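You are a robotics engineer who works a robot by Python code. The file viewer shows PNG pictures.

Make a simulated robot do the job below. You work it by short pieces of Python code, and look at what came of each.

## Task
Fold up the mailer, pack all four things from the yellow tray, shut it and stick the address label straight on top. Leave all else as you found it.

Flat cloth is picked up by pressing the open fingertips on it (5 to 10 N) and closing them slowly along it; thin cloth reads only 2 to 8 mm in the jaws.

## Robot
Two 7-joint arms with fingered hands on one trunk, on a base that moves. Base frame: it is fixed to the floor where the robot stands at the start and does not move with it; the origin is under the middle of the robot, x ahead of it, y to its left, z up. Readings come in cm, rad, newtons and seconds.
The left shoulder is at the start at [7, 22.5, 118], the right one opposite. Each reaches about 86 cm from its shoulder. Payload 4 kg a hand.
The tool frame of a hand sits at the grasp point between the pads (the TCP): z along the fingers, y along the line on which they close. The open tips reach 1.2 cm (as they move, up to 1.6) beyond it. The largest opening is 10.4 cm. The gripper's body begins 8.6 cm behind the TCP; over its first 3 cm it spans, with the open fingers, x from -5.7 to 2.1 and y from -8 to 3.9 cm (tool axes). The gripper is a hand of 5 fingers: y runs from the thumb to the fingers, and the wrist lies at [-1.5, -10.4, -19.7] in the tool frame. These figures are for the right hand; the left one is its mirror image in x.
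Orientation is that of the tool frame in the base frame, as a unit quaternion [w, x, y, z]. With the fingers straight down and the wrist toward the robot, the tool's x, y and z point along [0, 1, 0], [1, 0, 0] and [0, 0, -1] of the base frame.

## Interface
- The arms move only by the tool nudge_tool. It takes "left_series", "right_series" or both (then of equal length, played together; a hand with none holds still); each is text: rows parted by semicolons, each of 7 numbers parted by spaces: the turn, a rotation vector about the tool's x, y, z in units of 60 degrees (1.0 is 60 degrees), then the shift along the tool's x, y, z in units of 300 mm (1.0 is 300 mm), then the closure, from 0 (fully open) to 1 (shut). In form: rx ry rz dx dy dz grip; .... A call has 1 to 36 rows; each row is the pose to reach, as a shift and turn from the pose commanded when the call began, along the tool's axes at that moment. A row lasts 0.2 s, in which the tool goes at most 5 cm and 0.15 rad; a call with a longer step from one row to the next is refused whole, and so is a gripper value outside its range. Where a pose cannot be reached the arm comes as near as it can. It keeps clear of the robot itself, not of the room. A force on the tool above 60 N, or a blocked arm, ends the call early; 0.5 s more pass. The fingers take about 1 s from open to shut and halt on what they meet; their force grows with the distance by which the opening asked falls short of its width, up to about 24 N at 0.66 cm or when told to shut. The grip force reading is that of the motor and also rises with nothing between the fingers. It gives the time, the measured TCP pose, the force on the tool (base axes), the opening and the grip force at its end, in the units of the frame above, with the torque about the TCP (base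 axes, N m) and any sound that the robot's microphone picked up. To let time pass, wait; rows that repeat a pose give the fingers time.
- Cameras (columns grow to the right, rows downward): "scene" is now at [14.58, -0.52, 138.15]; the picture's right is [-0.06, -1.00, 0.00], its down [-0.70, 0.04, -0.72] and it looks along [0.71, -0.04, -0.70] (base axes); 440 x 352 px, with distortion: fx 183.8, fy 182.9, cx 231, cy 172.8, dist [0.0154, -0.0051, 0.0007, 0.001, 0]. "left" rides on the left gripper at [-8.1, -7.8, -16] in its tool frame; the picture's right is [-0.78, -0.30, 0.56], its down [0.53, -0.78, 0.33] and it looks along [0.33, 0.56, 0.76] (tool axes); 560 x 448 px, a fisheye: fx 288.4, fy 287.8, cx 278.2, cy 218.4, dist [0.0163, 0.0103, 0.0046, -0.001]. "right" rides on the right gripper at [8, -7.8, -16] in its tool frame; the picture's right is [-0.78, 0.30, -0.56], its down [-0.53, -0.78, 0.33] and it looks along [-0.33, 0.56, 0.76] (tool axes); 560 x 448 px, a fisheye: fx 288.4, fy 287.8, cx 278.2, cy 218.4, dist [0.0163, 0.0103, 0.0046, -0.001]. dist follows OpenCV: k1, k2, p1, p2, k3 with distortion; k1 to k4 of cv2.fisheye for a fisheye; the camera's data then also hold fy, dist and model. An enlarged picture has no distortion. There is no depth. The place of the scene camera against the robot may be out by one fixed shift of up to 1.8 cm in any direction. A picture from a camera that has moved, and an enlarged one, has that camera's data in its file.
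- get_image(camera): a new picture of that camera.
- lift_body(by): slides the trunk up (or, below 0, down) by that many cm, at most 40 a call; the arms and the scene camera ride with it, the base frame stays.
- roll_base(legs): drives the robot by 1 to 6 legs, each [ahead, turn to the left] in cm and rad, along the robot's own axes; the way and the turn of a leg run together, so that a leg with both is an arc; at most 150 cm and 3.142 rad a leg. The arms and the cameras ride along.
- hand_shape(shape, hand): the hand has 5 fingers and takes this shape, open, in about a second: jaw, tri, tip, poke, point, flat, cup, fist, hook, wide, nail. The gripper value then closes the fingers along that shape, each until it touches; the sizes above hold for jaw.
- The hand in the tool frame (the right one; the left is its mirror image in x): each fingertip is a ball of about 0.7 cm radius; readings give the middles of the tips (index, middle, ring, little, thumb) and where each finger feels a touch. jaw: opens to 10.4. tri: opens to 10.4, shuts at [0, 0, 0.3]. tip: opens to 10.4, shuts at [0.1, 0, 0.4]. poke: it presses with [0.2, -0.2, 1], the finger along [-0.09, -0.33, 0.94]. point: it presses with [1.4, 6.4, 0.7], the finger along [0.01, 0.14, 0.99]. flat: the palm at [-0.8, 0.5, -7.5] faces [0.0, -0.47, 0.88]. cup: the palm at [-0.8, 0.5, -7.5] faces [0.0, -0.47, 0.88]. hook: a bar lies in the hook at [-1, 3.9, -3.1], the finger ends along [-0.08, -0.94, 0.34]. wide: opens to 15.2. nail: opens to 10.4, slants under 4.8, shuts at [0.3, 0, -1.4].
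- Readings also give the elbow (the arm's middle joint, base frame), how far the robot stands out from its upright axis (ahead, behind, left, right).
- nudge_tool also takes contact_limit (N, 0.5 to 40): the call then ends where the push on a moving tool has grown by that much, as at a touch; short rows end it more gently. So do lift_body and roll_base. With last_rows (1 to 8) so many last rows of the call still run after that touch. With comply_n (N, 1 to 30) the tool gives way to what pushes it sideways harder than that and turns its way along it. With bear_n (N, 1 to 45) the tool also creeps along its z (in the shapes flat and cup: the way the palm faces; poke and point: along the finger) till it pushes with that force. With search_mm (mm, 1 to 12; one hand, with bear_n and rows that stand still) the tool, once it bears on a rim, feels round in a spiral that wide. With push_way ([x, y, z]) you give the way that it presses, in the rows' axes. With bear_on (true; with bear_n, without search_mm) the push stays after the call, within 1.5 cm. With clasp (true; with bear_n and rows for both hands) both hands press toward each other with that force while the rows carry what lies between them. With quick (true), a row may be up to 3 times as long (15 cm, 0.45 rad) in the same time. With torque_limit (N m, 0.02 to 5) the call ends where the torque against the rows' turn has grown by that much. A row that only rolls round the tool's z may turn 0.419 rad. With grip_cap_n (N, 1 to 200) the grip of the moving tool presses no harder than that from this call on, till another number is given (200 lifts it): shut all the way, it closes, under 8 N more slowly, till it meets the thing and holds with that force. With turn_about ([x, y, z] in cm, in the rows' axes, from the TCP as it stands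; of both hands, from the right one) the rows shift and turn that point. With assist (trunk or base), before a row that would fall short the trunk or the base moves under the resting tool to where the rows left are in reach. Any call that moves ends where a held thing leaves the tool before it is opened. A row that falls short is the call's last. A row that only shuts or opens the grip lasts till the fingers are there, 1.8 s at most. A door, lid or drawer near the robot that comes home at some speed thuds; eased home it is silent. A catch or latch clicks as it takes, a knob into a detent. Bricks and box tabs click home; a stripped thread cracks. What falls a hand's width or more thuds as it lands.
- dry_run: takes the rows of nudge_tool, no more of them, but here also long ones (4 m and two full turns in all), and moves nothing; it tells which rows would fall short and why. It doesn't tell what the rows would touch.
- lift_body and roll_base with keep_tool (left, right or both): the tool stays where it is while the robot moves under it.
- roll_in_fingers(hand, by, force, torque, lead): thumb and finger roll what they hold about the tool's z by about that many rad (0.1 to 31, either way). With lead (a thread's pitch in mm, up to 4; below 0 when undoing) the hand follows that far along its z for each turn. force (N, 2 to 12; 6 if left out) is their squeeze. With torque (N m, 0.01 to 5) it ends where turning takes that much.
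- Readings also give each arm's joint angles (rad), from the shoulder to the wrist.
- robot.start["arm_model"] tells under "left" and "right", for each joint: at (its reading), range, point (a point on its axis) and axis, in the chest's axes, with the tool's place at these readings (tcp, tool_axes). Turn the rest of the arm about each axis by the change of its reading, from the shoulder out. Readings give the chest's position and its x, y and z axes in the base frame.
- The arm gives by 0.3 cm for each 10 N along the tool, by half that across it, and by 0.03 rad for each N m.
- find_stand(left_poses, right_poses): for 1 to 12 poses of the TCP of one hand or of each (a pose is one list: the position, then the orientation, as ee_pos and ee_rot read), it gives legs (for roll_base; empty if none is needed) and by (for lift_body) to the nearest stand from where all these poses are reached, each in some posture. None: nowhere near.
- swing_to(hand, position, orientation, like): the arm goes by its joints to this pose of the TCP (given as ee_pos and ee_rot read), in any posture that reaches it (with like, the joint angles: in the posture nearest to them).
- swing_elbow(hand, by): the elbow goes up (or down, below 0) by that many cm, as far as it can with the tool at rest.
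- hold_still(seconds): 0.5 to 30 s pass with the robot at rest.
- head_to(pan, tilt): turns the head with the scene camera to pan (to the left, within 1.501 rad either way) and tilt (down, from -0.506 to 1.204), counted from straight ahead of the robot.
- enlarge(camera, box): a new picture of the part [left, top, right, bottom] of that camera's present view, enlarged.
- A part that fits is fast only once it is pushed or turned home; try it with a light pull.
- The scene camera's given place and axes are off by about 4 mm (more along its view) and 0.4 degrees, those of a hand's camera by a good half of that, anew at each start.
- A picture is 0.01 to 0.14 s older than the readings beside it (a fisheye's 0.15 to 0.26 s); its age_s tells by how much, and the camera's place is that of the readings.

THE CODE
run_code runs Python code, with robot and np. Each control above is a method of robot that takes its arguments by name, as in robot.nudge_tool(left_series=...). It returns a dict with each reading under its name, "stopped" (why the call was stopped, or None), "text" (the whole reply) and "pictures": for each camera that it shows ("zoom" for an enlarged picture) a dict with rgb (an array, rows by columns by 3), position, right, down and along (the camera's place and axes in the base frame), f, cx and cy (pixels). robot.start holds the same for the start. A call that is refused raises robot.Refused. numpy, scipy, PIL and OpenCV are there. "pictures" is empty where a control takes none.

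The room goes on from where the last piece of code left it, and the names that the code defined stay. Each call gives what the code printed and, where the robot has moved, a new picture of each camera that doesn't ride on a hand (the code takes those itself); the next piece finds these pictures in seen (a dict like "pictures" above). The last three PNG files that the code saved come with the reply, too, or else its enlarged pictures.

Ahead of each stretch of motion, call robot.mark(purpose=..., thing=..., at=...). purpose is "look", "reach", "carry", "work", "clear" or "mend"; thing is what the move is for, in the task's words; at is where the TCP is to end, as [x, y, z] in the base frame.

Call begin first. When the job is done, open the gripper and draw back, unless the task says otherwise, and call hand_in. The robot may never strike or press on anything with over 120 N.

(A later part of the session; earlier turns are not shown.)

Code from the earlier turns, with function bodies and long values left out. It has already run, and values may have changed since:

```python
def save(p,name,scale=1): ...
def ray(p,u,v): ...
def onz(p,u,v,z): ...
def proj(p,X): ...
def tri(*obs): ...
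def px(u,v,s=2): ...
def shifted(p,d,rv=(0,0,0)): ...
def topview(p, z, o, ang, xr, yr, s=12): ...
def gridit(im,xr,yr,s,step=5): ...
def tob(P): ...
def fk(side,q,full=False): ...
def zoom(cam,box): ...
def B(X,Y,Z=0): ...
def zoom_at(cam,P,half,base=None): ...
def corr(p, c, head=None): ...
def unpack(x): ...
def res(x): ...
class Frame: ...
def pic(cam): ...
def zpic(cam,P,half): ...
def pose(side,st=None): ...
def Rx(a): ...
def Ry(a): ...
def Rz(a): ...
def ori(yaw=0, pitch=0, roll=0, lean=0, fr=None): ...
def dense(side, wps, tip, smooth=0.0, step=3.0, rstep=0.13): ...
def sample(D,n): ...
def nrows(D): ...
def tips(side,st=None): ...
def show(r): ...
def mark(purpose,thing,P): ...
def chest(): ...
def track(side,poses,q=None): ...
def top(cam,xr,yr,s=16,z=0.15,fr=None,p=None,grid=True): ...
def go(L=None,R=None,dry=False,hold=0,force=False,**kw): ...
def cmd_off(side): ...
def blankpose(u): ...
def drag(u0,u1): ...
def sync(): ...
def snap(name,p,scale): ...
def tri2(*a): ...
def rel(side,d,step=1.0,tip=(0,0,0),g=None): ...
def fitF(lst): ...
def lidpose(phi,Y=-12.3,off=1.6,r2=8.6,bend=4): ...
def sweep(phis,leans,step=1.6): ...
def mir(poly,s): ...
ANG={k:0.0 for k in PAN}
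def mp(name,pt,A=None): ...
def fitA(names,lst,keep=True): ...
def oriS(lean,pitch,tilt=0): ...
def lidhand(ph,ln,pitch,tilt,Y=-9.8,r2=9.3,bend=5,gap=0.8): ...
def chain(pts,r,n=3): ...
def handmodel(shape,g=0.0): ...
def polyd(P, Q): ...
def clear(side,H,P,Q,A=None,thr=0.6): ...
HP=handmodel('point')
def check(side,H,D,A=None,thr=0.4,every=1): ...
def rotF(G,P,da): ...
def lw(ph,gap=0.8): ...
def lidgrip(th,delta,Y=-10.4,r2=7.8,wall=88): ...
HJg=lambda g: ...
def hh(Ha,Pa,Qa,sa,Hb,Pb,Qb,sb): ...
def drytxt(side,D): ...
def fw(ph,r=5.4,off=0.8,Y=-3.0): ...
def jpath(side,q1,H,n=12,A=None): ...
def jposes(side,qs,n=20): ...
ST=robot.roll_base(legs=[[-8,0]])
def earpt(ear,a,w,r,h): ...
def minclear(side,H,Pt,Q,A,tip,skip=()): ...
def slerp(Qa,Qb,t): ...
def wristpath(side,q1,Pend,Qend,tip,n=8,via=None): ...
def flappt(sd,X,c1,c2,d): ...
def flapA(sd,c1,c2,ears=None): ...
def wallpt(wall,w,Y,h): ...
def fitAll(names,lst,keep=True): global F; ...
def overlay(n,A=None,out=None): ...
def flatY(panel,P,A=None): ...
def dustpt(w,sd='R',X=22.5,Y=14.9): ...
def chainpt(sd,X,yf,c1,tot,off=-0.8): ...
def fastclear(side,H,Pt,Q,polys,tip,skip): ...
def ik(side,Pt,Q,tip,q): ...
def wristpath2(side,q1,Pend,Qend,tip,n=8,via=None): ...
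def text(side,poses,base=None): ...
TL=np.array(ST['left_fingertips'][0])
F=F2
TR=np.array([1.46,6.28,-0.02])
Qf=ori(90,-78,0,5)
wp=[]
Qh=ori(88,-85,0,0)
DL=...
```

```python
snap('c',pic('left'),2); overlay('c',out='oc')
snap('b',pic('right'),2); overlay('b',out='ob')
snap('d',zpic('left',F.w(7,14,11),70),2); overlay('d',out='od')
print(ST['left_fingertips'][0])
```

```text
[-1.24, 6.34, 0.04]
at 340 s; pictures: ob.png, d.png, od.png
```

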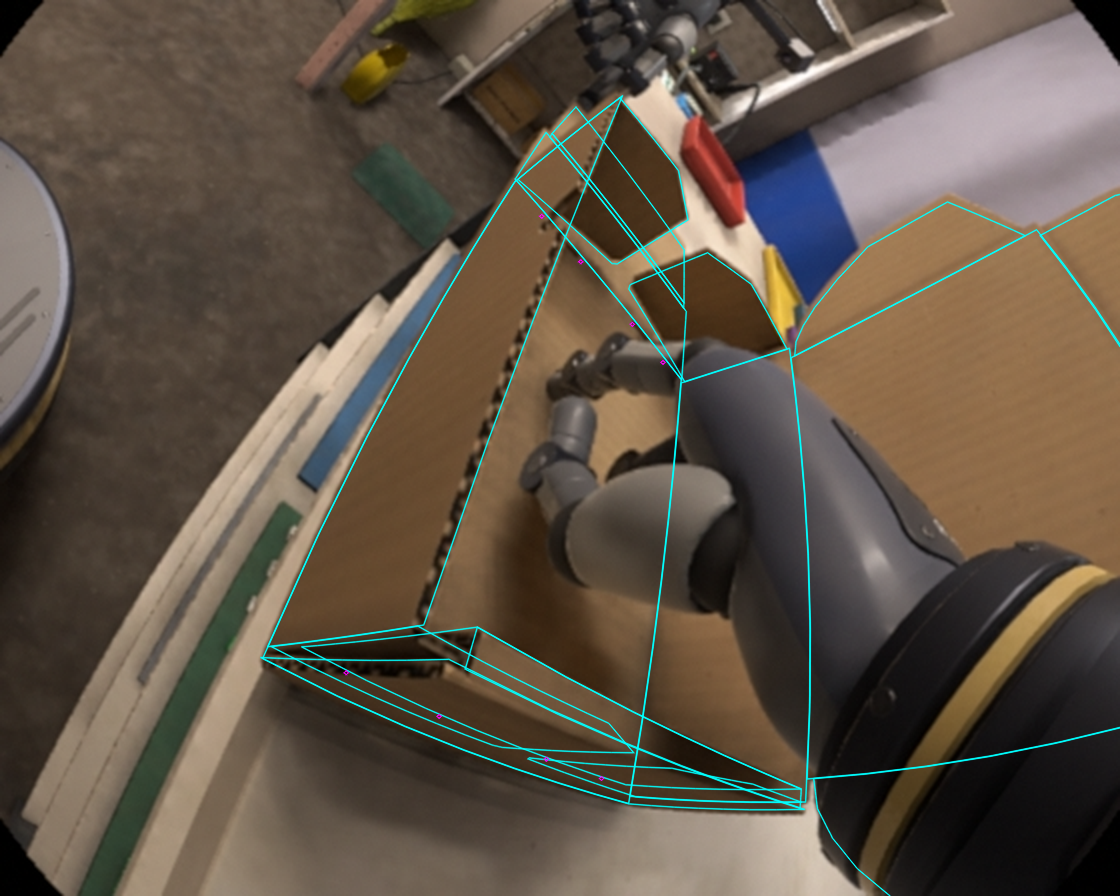

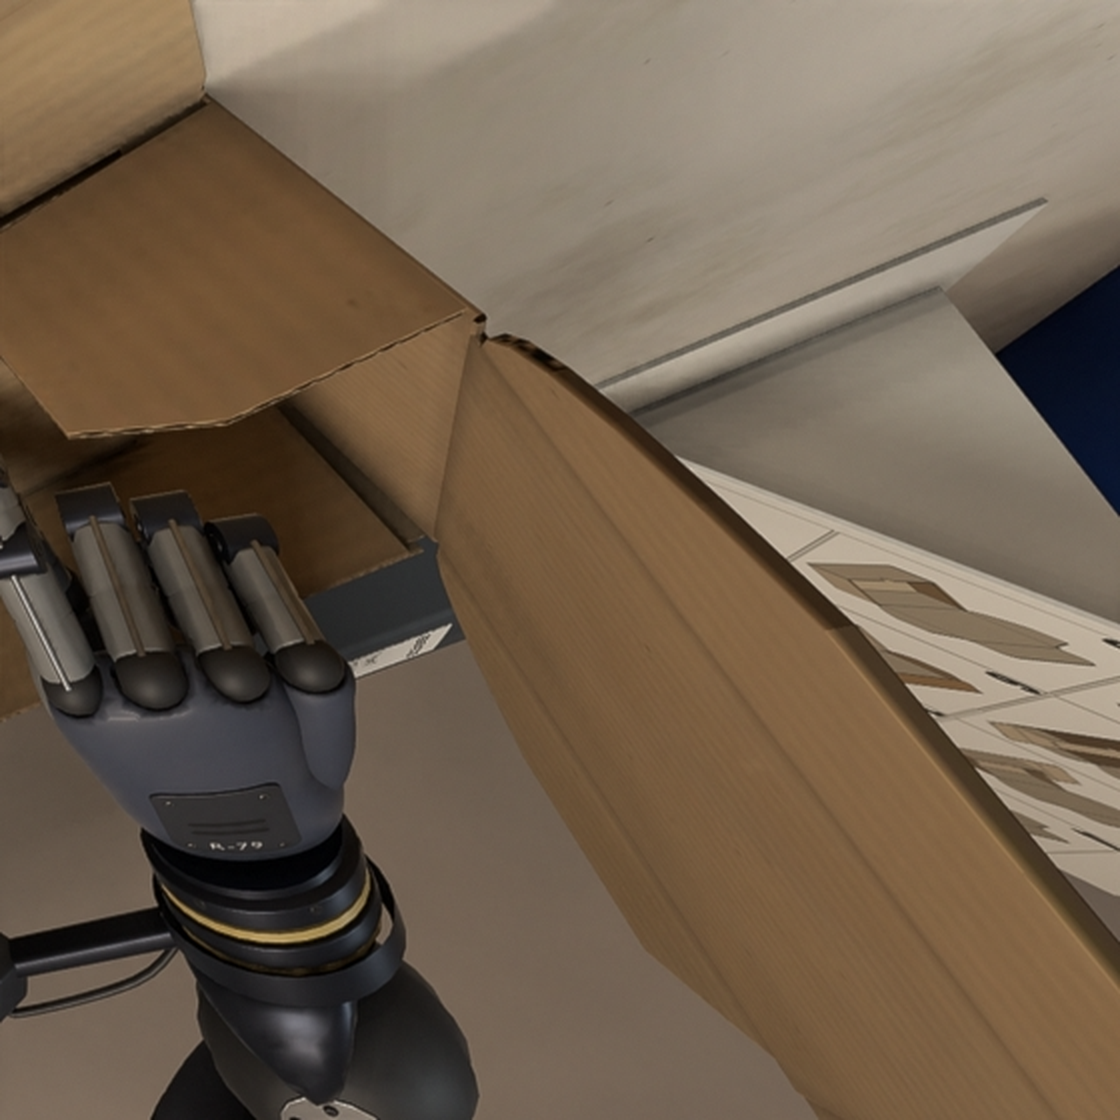

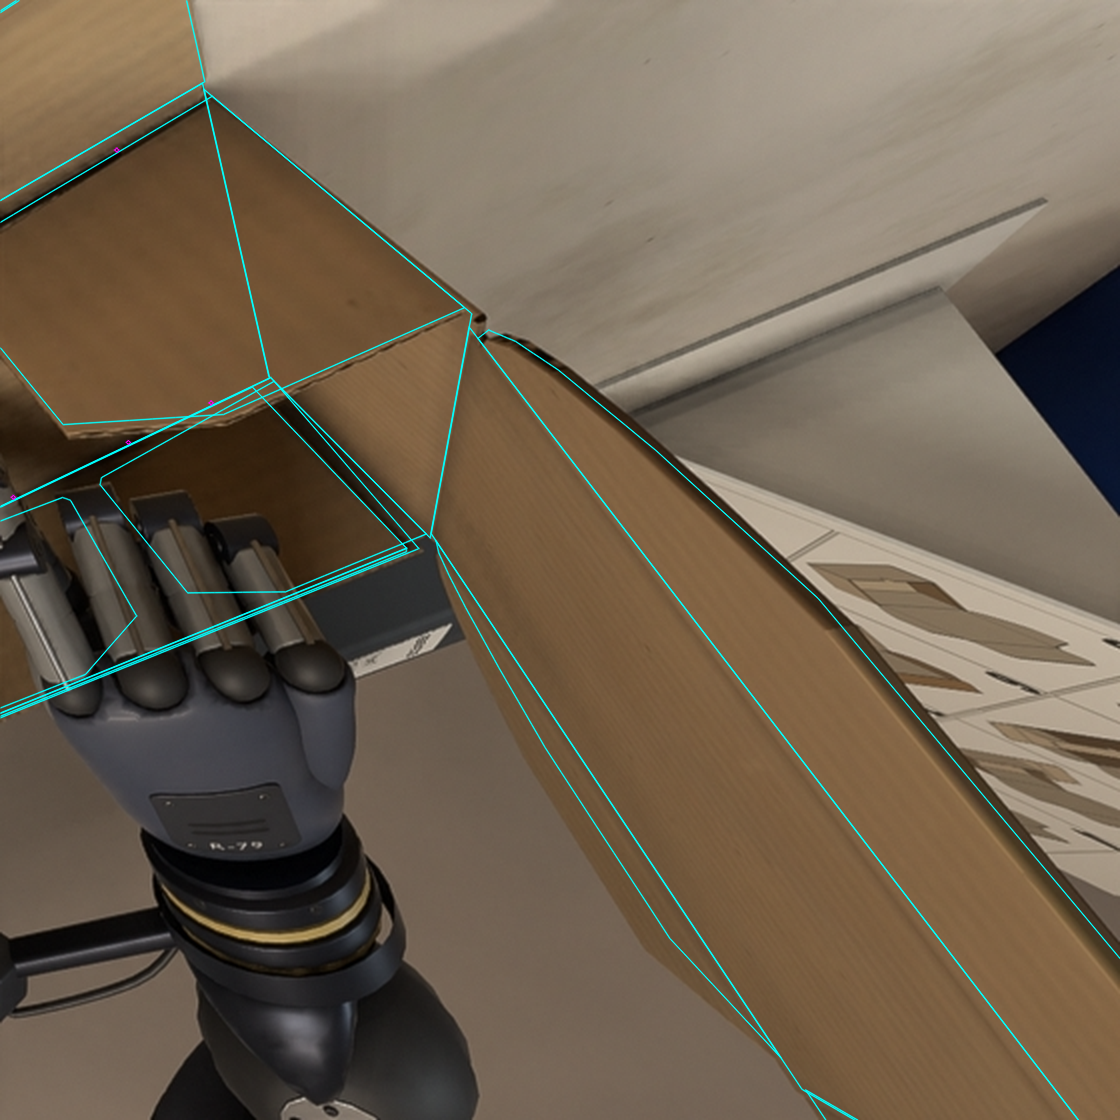

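```python
sync(); TL=np.array([-1.33,6.33,0.0])
wp=[]
for c1,c2,pt,X in ((0,0,-85,-5.75),(8,0,-85,-5.55),(16,0,-85,-5.4),(25,0,-85,-5.3),(35,1,-84,-5.2),(45,1,-82,-5.2),(55,2,-80,-5.2),(65,2,-77,-5.2),(75,3,-74,-5.2),(82,4,-72,-5.2),(89,8,-69,-5.2)):
    P_,A=flappt('L',X,c1,c2,np.interp(c1,[0,90],[6.3,6.0]))
    Q_=ori(88,pt,0,0)
    c_=[x for x in clear('left',HP,F.w(P_)-Q_@TL,Q_,A,1.0)]
    print(c1,P_.round(1),c_)
    wp.append((F.w(P_),Q_,None,1.0))
DL=dense('left',wp,TL)
mark('work','mailer, raise the left side flap',wp[-1][0]-wp[-1][1]@TL)
go(L=DL,contact_limit=4.5)
snap('a',zpic('scene',F.w(2,6,7),70),2.5); overlay('a',A,out='o')
```

```text
0 [-5.8 24.7 -0.7] [('idx', 'inL', -0.3), ('idx', 'table', 0.5)]
8 [-5.5 24.6  1.1] [('idx', 'inL', -0.1), ('idx', 'table', 0.9)]
16 [-5.4 24.3  2.9] [('idx', 'inL', -0.1)]
25 [-5.3 23.7  4.9] [('idx', 'inL', 0.0)]
35 [-5.2 22.6  7. ] [('idx', 'inL', 0.0)]
45 [-5.2 21.2  8.8] [('idx', 'inL', 0.0)]
55 [-5.2 19.5 10.4] [('idx', 'inL', 0.0)]
65 [-5.2 17.6 11.6] [('idx', 'inL', 0.0)]
75 [-5.2 15.4 12.4] [('idx', 'inL', 0.0)]
82 [-5.2 13.8 12.8] [('idx', 'inL', 0.0)]
89 [-5.2 11.8 13. ] [('idx', 'inL', 0.0)]
t 349.4 stopped: None
  left tcp [-6.54  9.67 18.96] idx [-5.2  11.85 13.16] thumb [-4.6  13.32 17.05] F [-0.59  1.85 -0.6 ] w 9.59 gf 0.0 q [0.998, 0.799, -1.211, 1.915, 1.485, -1.164, 2.536] elb [-24.59  50.33  34.57]
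  right tcp [-0.34 -4.34  0.39] idx [-1.66  1.98  0.91] thumb [-2.61 -1.4   3.01] F [-0.52  0.68  6.  ] w 9.61 gf 0.1 q [1.052, 0.66, -1.684, 1.395, 1.99, -0.469, -1.396] elb [-23.44 -35.39  33.76]
  * left_touch : [[-1.41, 6.03, 0.58], None, None, None, None]
  * right_touch : [[1.88, 6.63, 0.56], None, None, None, None]
  * left joints allow a turn about the tool's z of : [6.283, -1.571]
at 349 s; pictures: scene, a.png, o.png
```

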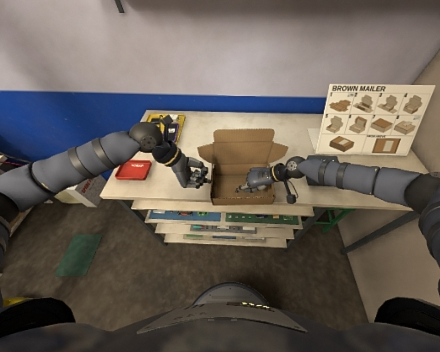

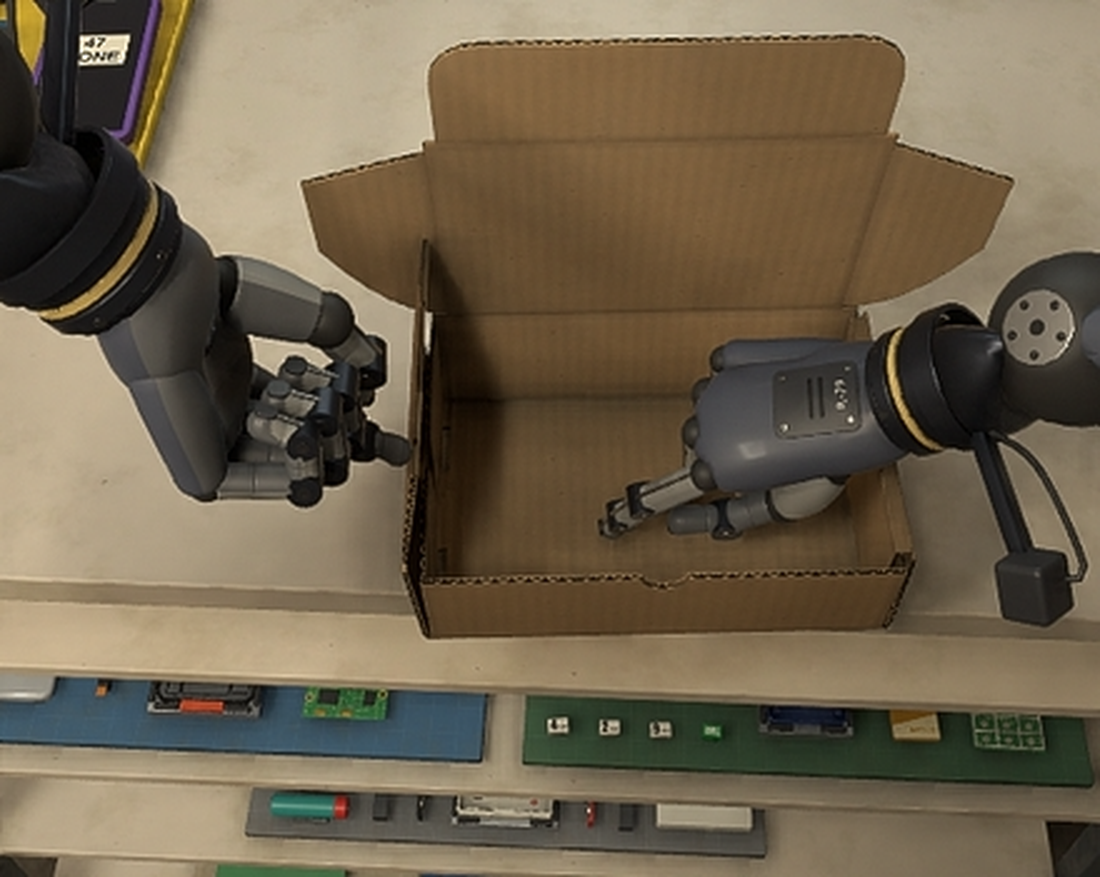

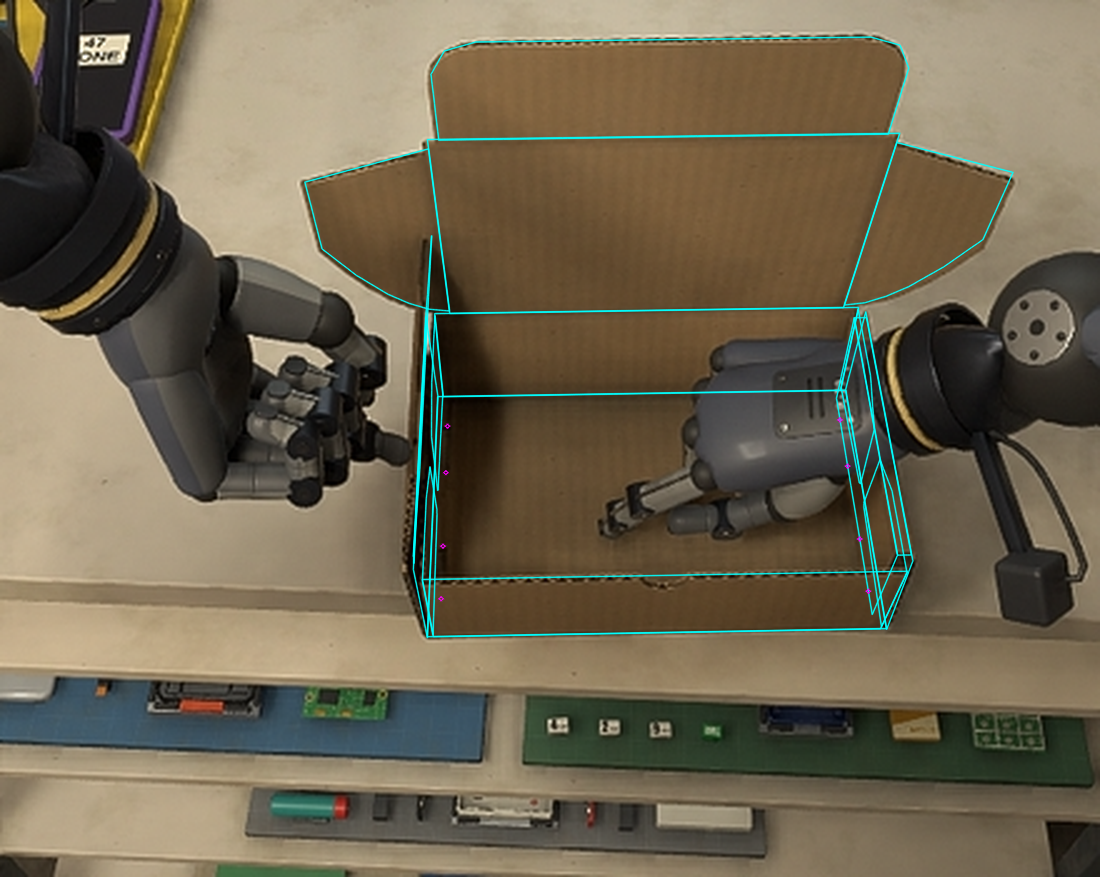

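```python
sync()
wp=[]
for c1,c2,pt in ((89,20,-67),(90,35,-63),(90,50,-59),(90,65,-55),(90,80,-51),(89,95,-48),(88,108,-46)):
    P_,A=flappt('L',-5.1,c1,c2,np.interp(c2,[10,108],[6.0,5.7]))
    Q_=ori(88,pt,0,0)
    c_=[x for x in clear('left',HP,F.w(P_)-Q_@TL,Q_,A,1.2)]
    print(c2,P_.round(1),c_,clear('right',HP,*pose('right'),A,1.0),hh(HP,F.w(P_)-Q_@TL,Q_,'left',HP,*pose('right'),'right'))
    wp.append((F.w(P_),Q_,None,1.0))
DL=dense('left',wp,TL)
go(L=DL,dry=True)
```

```text
20 [-5.1 10.6 12.9] [('idx', 'inL', 0.0)] [('idx', 'floor', -0.1), ('idx', 'table', 0.1), ('thumb', 'floor', 0.9)] (11.7, 'idx', 'idx')
35 [-5.1  9.  12.3] [('idx', 'inL', 0.1)] [('idx', 'floor', -0.1), ('idx', 'table', 0.1), ('thumb', 'floor', 0.9)] (10.2, 'idx', 'idx')
50 [-5.1  7.8 11.5] [('idx', 'inL', 0.1)] [('idx', 'floor', -0.1), ('idx', 'table', 0.1), ('thumb', 'floor', 0.9)] (8.8, 'idx', 'idx')
65 [-5.1  6.8 10.4] [('idx', 'inL', 0.1)] [('idx', 'floor', -0.1), ('idx', 'table', 0.1), ('thumb', 'floor', 0.9)] (7.3, 'idx', 'idx')
80 [-5.1  6.2  9.1] [('idx', 'inL', 0.1)] [('idx', 'floor', -0.1), ('idx', 'table', 0.1), ('thumb', 'floor', 0.9)] (6.1, 'idx', 'idx')
95 [-5.1  6.   7.8] [('idx', 'inL', 0.1)] [('idx', 'floor', -0.1), ('idx', 'table', 0.1), ('thumb', 'floor', 0.9)] (5.3, 'idx', 'idx')
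108 [-5.1  6.1  6.7] [('idx', 'inL', 0.1)] [('idx', 'floor', -0.1), ('idx', 'table', 0.1), ('thumb', 'floor', 0.9)] (4.9, 'idx', 'idx')
11 rows: every row is in reach
  end left q [ 1.03  0.37 -1.35  1.7   1.12 -1.49  2.81] elb [-18.48  37.93  31.29] wr [-7.83  8.77 32.44] maxerr 3.936394331212731e-14
at 349 s; pictures: scene
```

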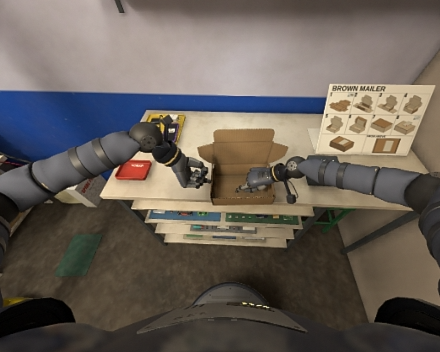

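```python
mark('work','mailer, roll the left side wall over the ears',wp[-1][0]-wp[-1][1]@TL)
go(L=DL,contact_limit=9)
snap('a',zpic('scene',F.w(2,6,7),70),2.5); overlay('a',A,out='o')
snap('b',pic('right'),2); overlay('b',A,out='ob')
```

```text
t 354.8 stopped: None
  left tcp [-6.6   1.98 11.17] idx [-5.04  6.1   6.78] thumb [-4.6   6.06 10.84] F [-0.42 -0.71  2.  ] w 9.59 gf 0.2 q [1.112, 0.386, -1.457, 1.71, 1.185, -1.414, 2.845] elb [-17.43  38.34  33.68]
  right tcp [-0.36 -4.36  0.45] idx [-1.69  1.96  0.76] thumb [-2.65 -1.44  3.06] F [-0.4 -0.3  6.4] w 0.0 gf 0.1 q [1.054, 0.661, -1.684, 1.395, 1.99, -0.471, -1.398] elb [-23.44 -35.39  33.76]
  * left_touch : [[-1.03, 6.81, 0.62], None, None, None, None]
  * right_touch : [[1.78, 6.55, 0.46], None, None, None, None]
  * left joints allow a turn about the tool's z of : [6.283, -0.698]
at 355 s; pictures: scene, o.png, b.png, ob.png
```

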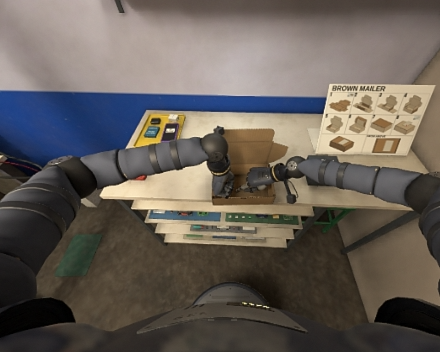

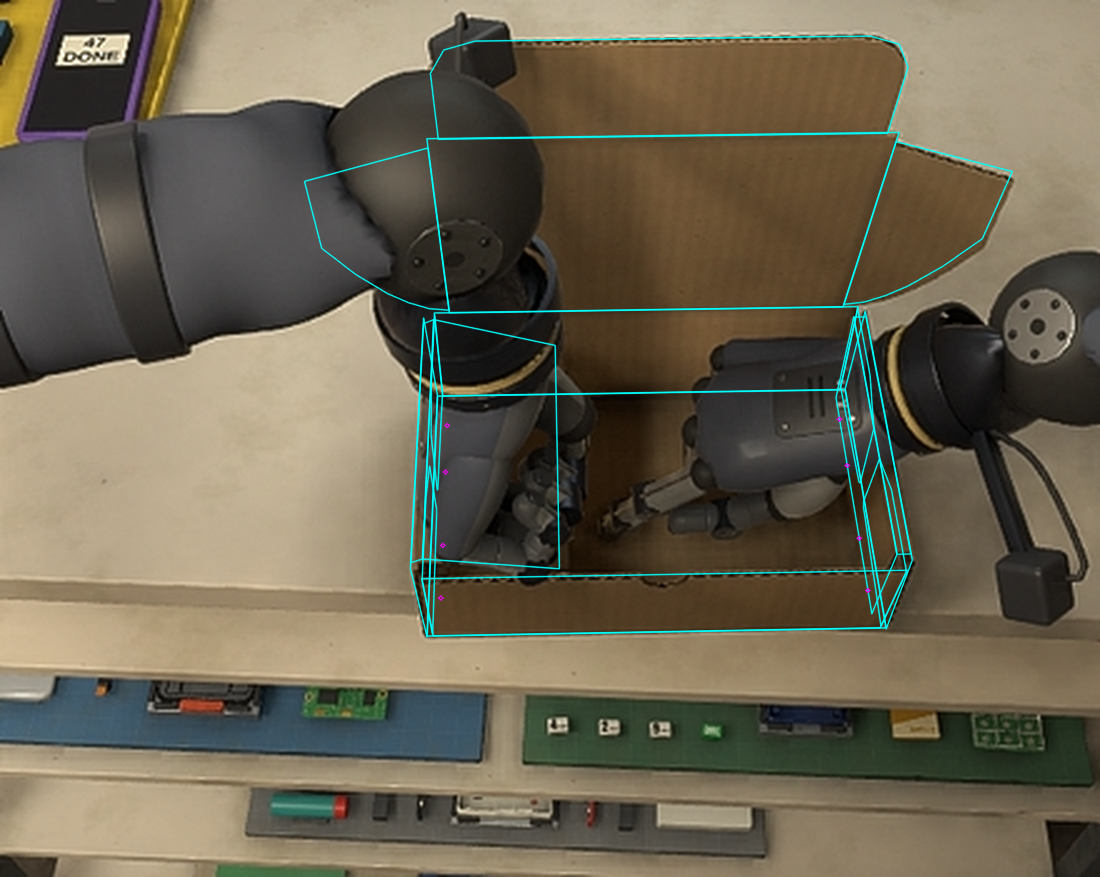

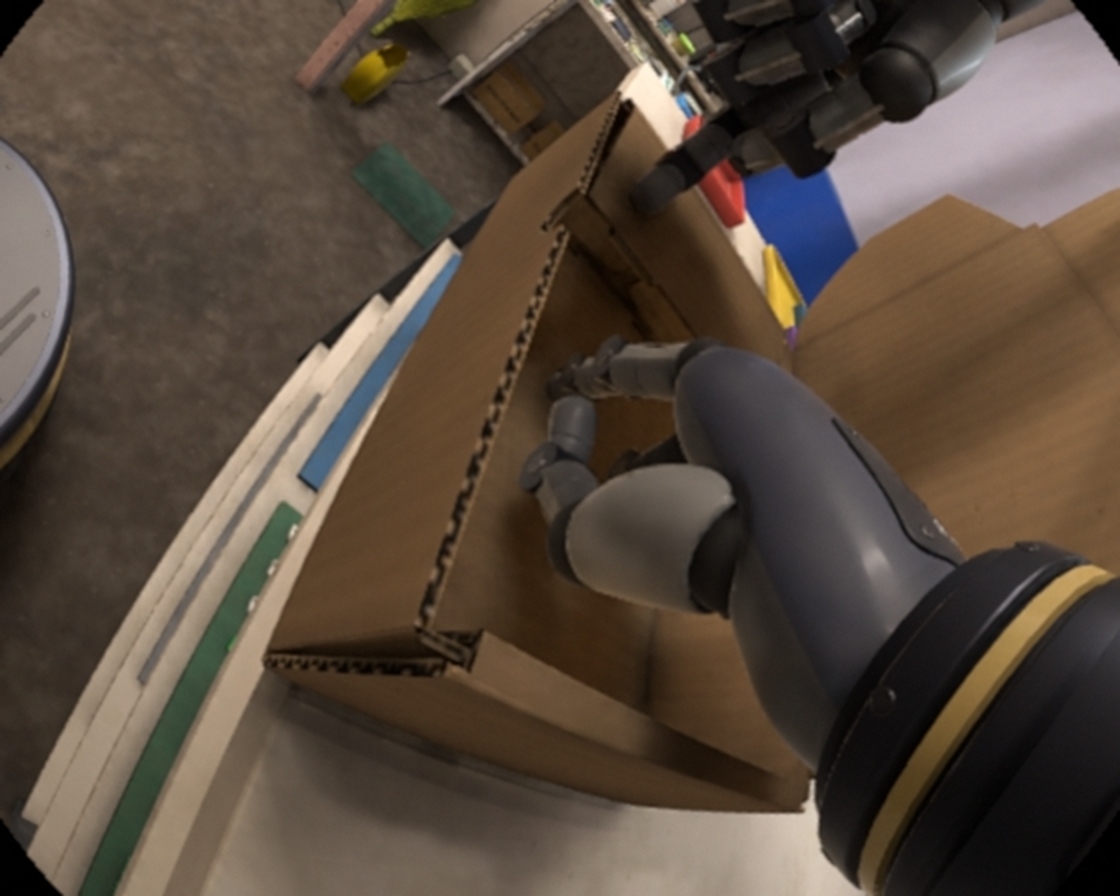

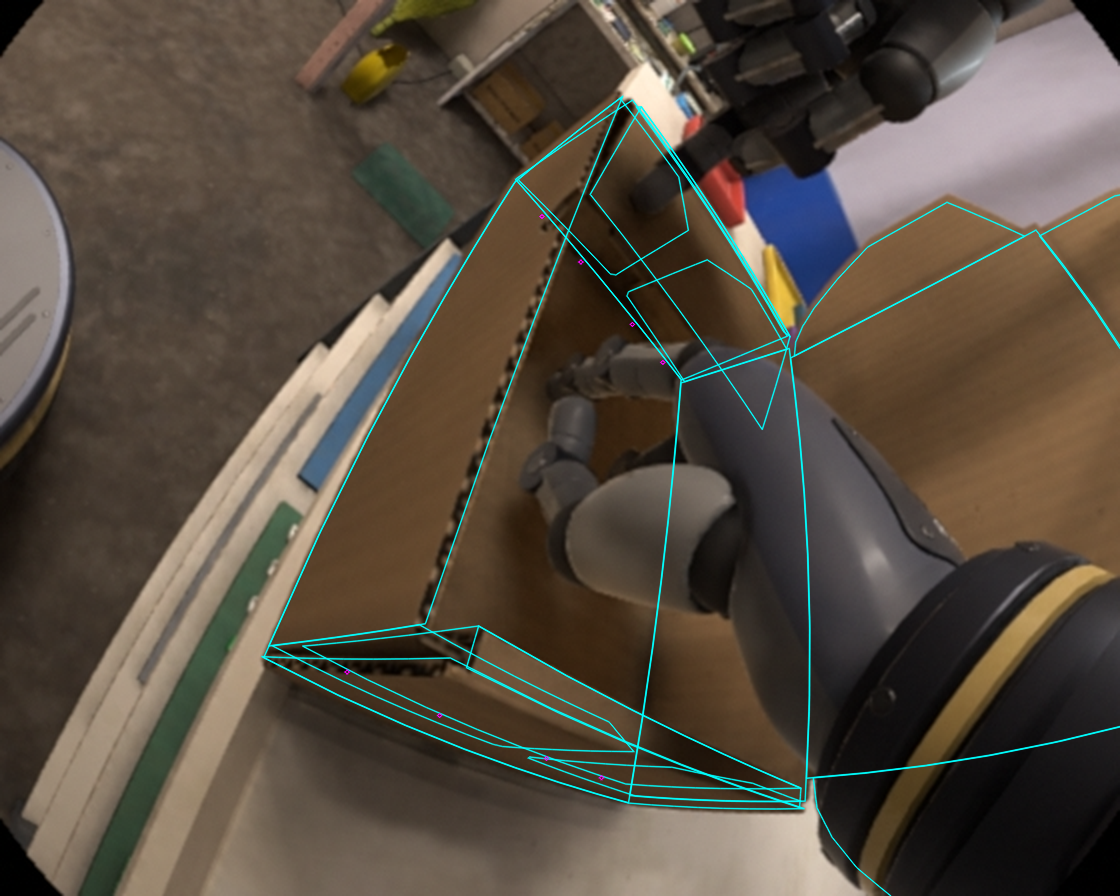

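```python
sync(); ANG.update({k:A[k] for k in('outL','stripL','inL')}); ANG['earFL']=ANG['earBL']=88
for X in(-2,-1.2,-0.5):
  for pt,ln in((20,13),(20,18),(25,16)):
    P_,A_=chainpt('L',X,24.2,88,108); Q_=ori(88,pt,0,ln)
    print(X,pt,ln,P_.round(1),clear('right',HP,F.w(P_)-Q_@TR,Q_,None,1.5),hh(HP,*pose('left'),'left',HP,F.w(P_)-Q_@TR,Q_,'right'))
for tot in(108,120,135,150,165,180):
    P_,A_=chainpt('L',-1.2,np.interp(tot,[108,180],[24.2,23.4]),89,tot); Q_=ori(88,20,0,16)
    print(tot,P_.round(1),clear('right',HP,F.w(P_)-Q_@TR,Q_,A_,1.5))
```

```text
-2 20 13 [-2.   6.   6.6] [('idx', 'inL', -0.0)] (0.9, 'thumb', 'idx')
-2 20 18 [-2.   6.   6.6] [('idx', 'inL', -0.0)] (0.7, 'thumb', 'idx')
-2 25 16 [-2.   6.   6.6] [('idx', 'inL', -0.0)] (1.1, 'thumb', 'idx')
-1.2 20 13 [-1.2  6.   6.6] [('idx', 'inL', -0.0)] (1.5, 'thumb', 'idx')
-1.2 20 18 [-1.2  6.   6.6] [('idx', 'inL', -0.0)] (1.3, 'thumb', 'idx')
-1.2 25 16 [-1.2  6.   6.6] [('idx', 'inL', -0.0)] (1.6, 'thumb', 'idx')
-0.5 20 13 [-0.5  6.   6.6] [('idx', 'inL', -0.0)] (2.1, 'thumb', 'idx')
-0.5 20 18 [-0.5  6.   6.6] [('idx', 'inL', -0.0)] (1.8, 'thumb', 'idx')
-0.5 25 16 [-0.5  6.   6.6] [('idx', 'inL', -0.0)] (2.2, 'thumb', 'idx')
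108 [-1.2  5.9  6.5] [('idx', 'inL', -0.0)]
120 [-1.2  6.2  5.4] [('idx', 'inL', -0.0)]
135 [-1.2  6.9  4.2] [('idx', 'inL', -0.0)]
150 [-1.2  7.9  3.3] [('idx', 'inL', -0.0)]
165 [-1.2  9.   2.8] [('idx', 'inL', -0.0)]
180 [-1.2 10.1  2.6] [('idx', 'earFL', 0.5), ('idx', 'outL', 0.6), ('idx', 'inL', -0.0), ('thumb', 'floor', 1.4)]
at 355 s; pictures: scene
```

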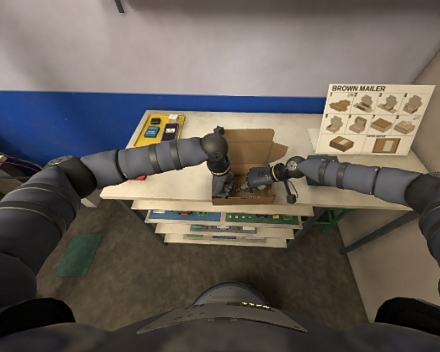

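```python
QR=ori(88,20,0,15)
Pe,A_=chainpt('L',-1.2,23.9,88,111)
DR=dense('right',[(F.w(-1.65,1.95,1.6),None,None,1.2),(F.w(-1.3,1.9,6.6),ori(88,16,0,15),None,3),(F.w(-1.2,4.6,8.2),QR,None,2.2),(F.w(Pe+[0,-0.25,0.9]),QR,None,1.3),(F.w(Pe),QR,None,0.6)],TR,smooth=0.35)
check('right',HP,DR,None,0.6)
print([hh(HP,*pose('left'),'left',HP,p_,q_,'right')[0] for p_,q_,g_ in sample(DR,nrows(DR))])
mark('reach','mailer, left inner wall',F.w(Pe)-QR@TR)
go(R=DR)
snap('b',pic('right'),2); overlay('b',A_,out='ob')
snap('a',zpic('scene',F.w(2,6,7),70),2.5); overlay('a',A_,out='o')
```

```text
row 0 [('idx', 'floor', 0.1), ('idx', 'table', 0.4)]
 row 6 [('idx', 'inL', -0.0)]
 row 7 [('idx', 'inL', -0.3)]
[5.0, 4.5, 3.6, 2.2, 1.3, 1.1, 1.3, 1.3]
t 356.8 stopped: None
  left tcp [-6.7   1.79 11.14] idx [-5.14  6.29  6.65] thumb [-4.7   5.87 10.81] F [-0.09 -1.33  1.2 ] w 0.0 gf 0.1 q [1.11, 0.387, -1.456, 1.71, 1.185, -1.412, 2.845] elb [-17.43  38.29  33.23]
  right tcp [0.63 0.31 4.59] idx [-1.    6.33  6.31] thumb [-1.87  2.51  7.68] F [-0.52 -0.68  1.5 ] w 0.0 gf 0.0 q [0.953, 0.632, -1.47, 1.374, 2.196, -0.564, -1.648] elb [-24.19 -34.89  31.31]
  * left_touch : [[-1.09, 6.98, 0.43], None, None, None, None]
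  * right_touch : [[1.65, 6.5, 0.48], None, None, None, None]
  * right joints allow a turn about the tool's z of : [1.222, -2.443]
at 357 s; pictures: scene, ob.png, a.png, o.png
```

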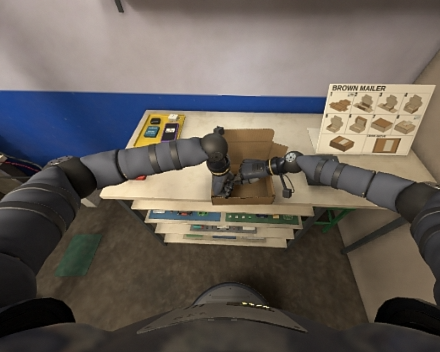

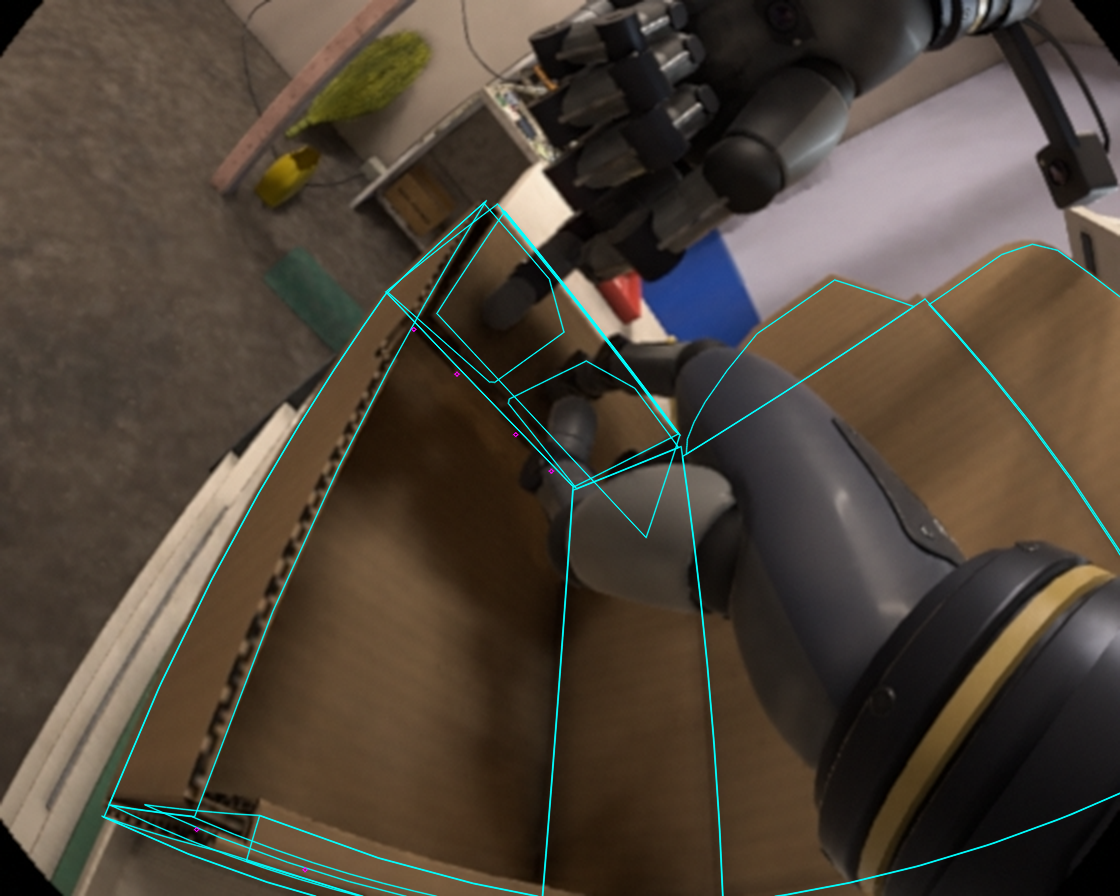

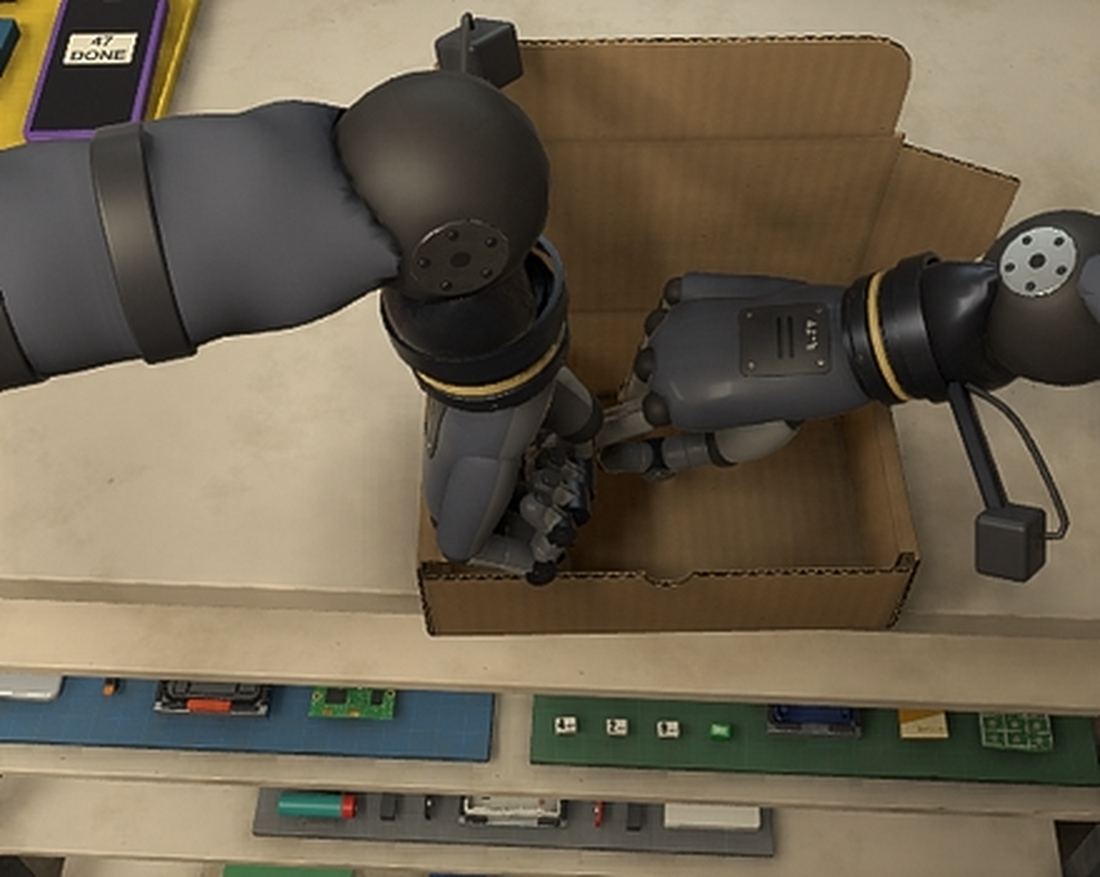

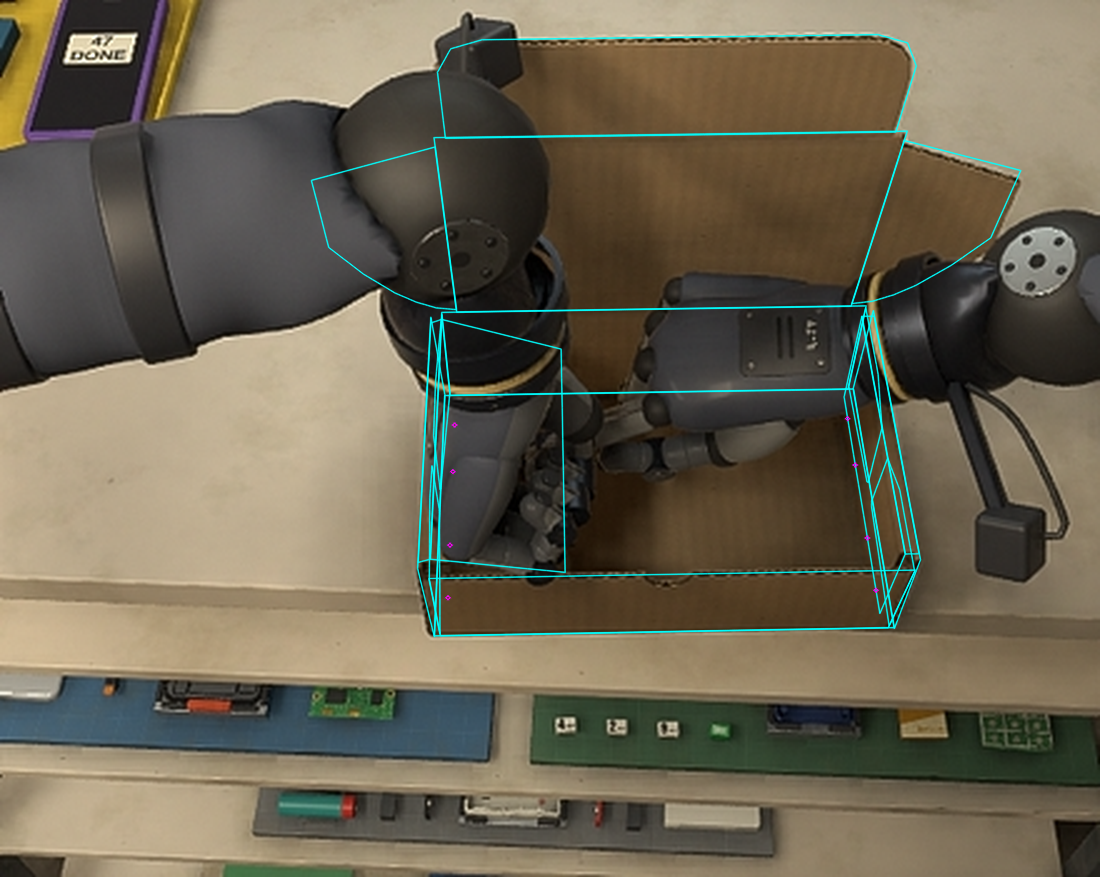

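```python
sync(); ANG.update({k:A_[k] for k in('outL','stripL','inL')})
QL=ori(88,-72,0,3)
DL=dense('left',[(F.w(-5.1,6.4,7.7),None,None,1.2),(F.w(-4.6,11.8,9.0),ori(88,-55,0,0),None,3),(F.w(-2.2,14.9,6.5),ori(88,-66,0,2),None,3),(F.w(-1.1,14.0,3.0),QL,None,2.2),(F.w(-1.1,12.65,2.6),QL,None,0.8)],TL,smooth=0.35)
check('left',HP,DL,None,0.8)
print([hh(HP,p_,q_,'left',HP,*pose('right'),'right')[0] for p_,q_,g_ in sample(DL,nrows(DL))])
mark('reach','mailer, outside of the left wall',F.w(-1.1,12.65,2.6)-QL@TL)
go(L=DL)
snap('b',pic('right'),2); overlay('b',out='ob')
snap('a',zpic('scene',F.w(2,6,7),70),2.5); overlay('a',out='o')
```

```text
row 0 [('idx', 'inL', 0.8)]
 row 2 [('idx', 'stripL', 0.8), ('idx', 'inL', 0.8)]
 row 7 [('idx', 'earFL', 0.7), ('idx', 'outL', 0.6)]
 row 8 [('idx', 'earFL', 0.4), ('idx', 'outL', 0.2), ('thumb', 'outL', 0.6), ('thumb', 'stripL', 0.7)]
[1.7, 2.6, 4.5, 5.9, 6.9, 6.8, 6.5, 5.7, 5.3]
t 359.1 stopped: None
  left tcp [-2.85 10.82  8.53] idx [-1.11 12.65  2.73] thumb [-0.78 14.33  6.5 ] F [-0.84 -0.69  0.3 ] w 9.6 gf 0.0 q [0.869, 0.728, -1.285, 1.611, 1.508, -0.942, 2.203] elb [-25.23  48.57  30.88]
  right tcp [0.65 0.54 4.64] idx [-0.93  6.47  6.32] thumb [-1.85  2.72  7.74] F [-0.25 -0.13  2.4 ] w 9.6 gf 0.0 q [0.948, 0.632, -1.466, 1.372, 2.197, -0.564, -1.653] elb [-24.19 -34.89  31.31]
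  * right_touch : [[1.64, 6.6, 0.6], None, None, None, None]
  * left joints allow a turn about the tool's z of : [3.491, -1.92]
at 359 s; pictures: scene, ob.png, a.png, o.png
```

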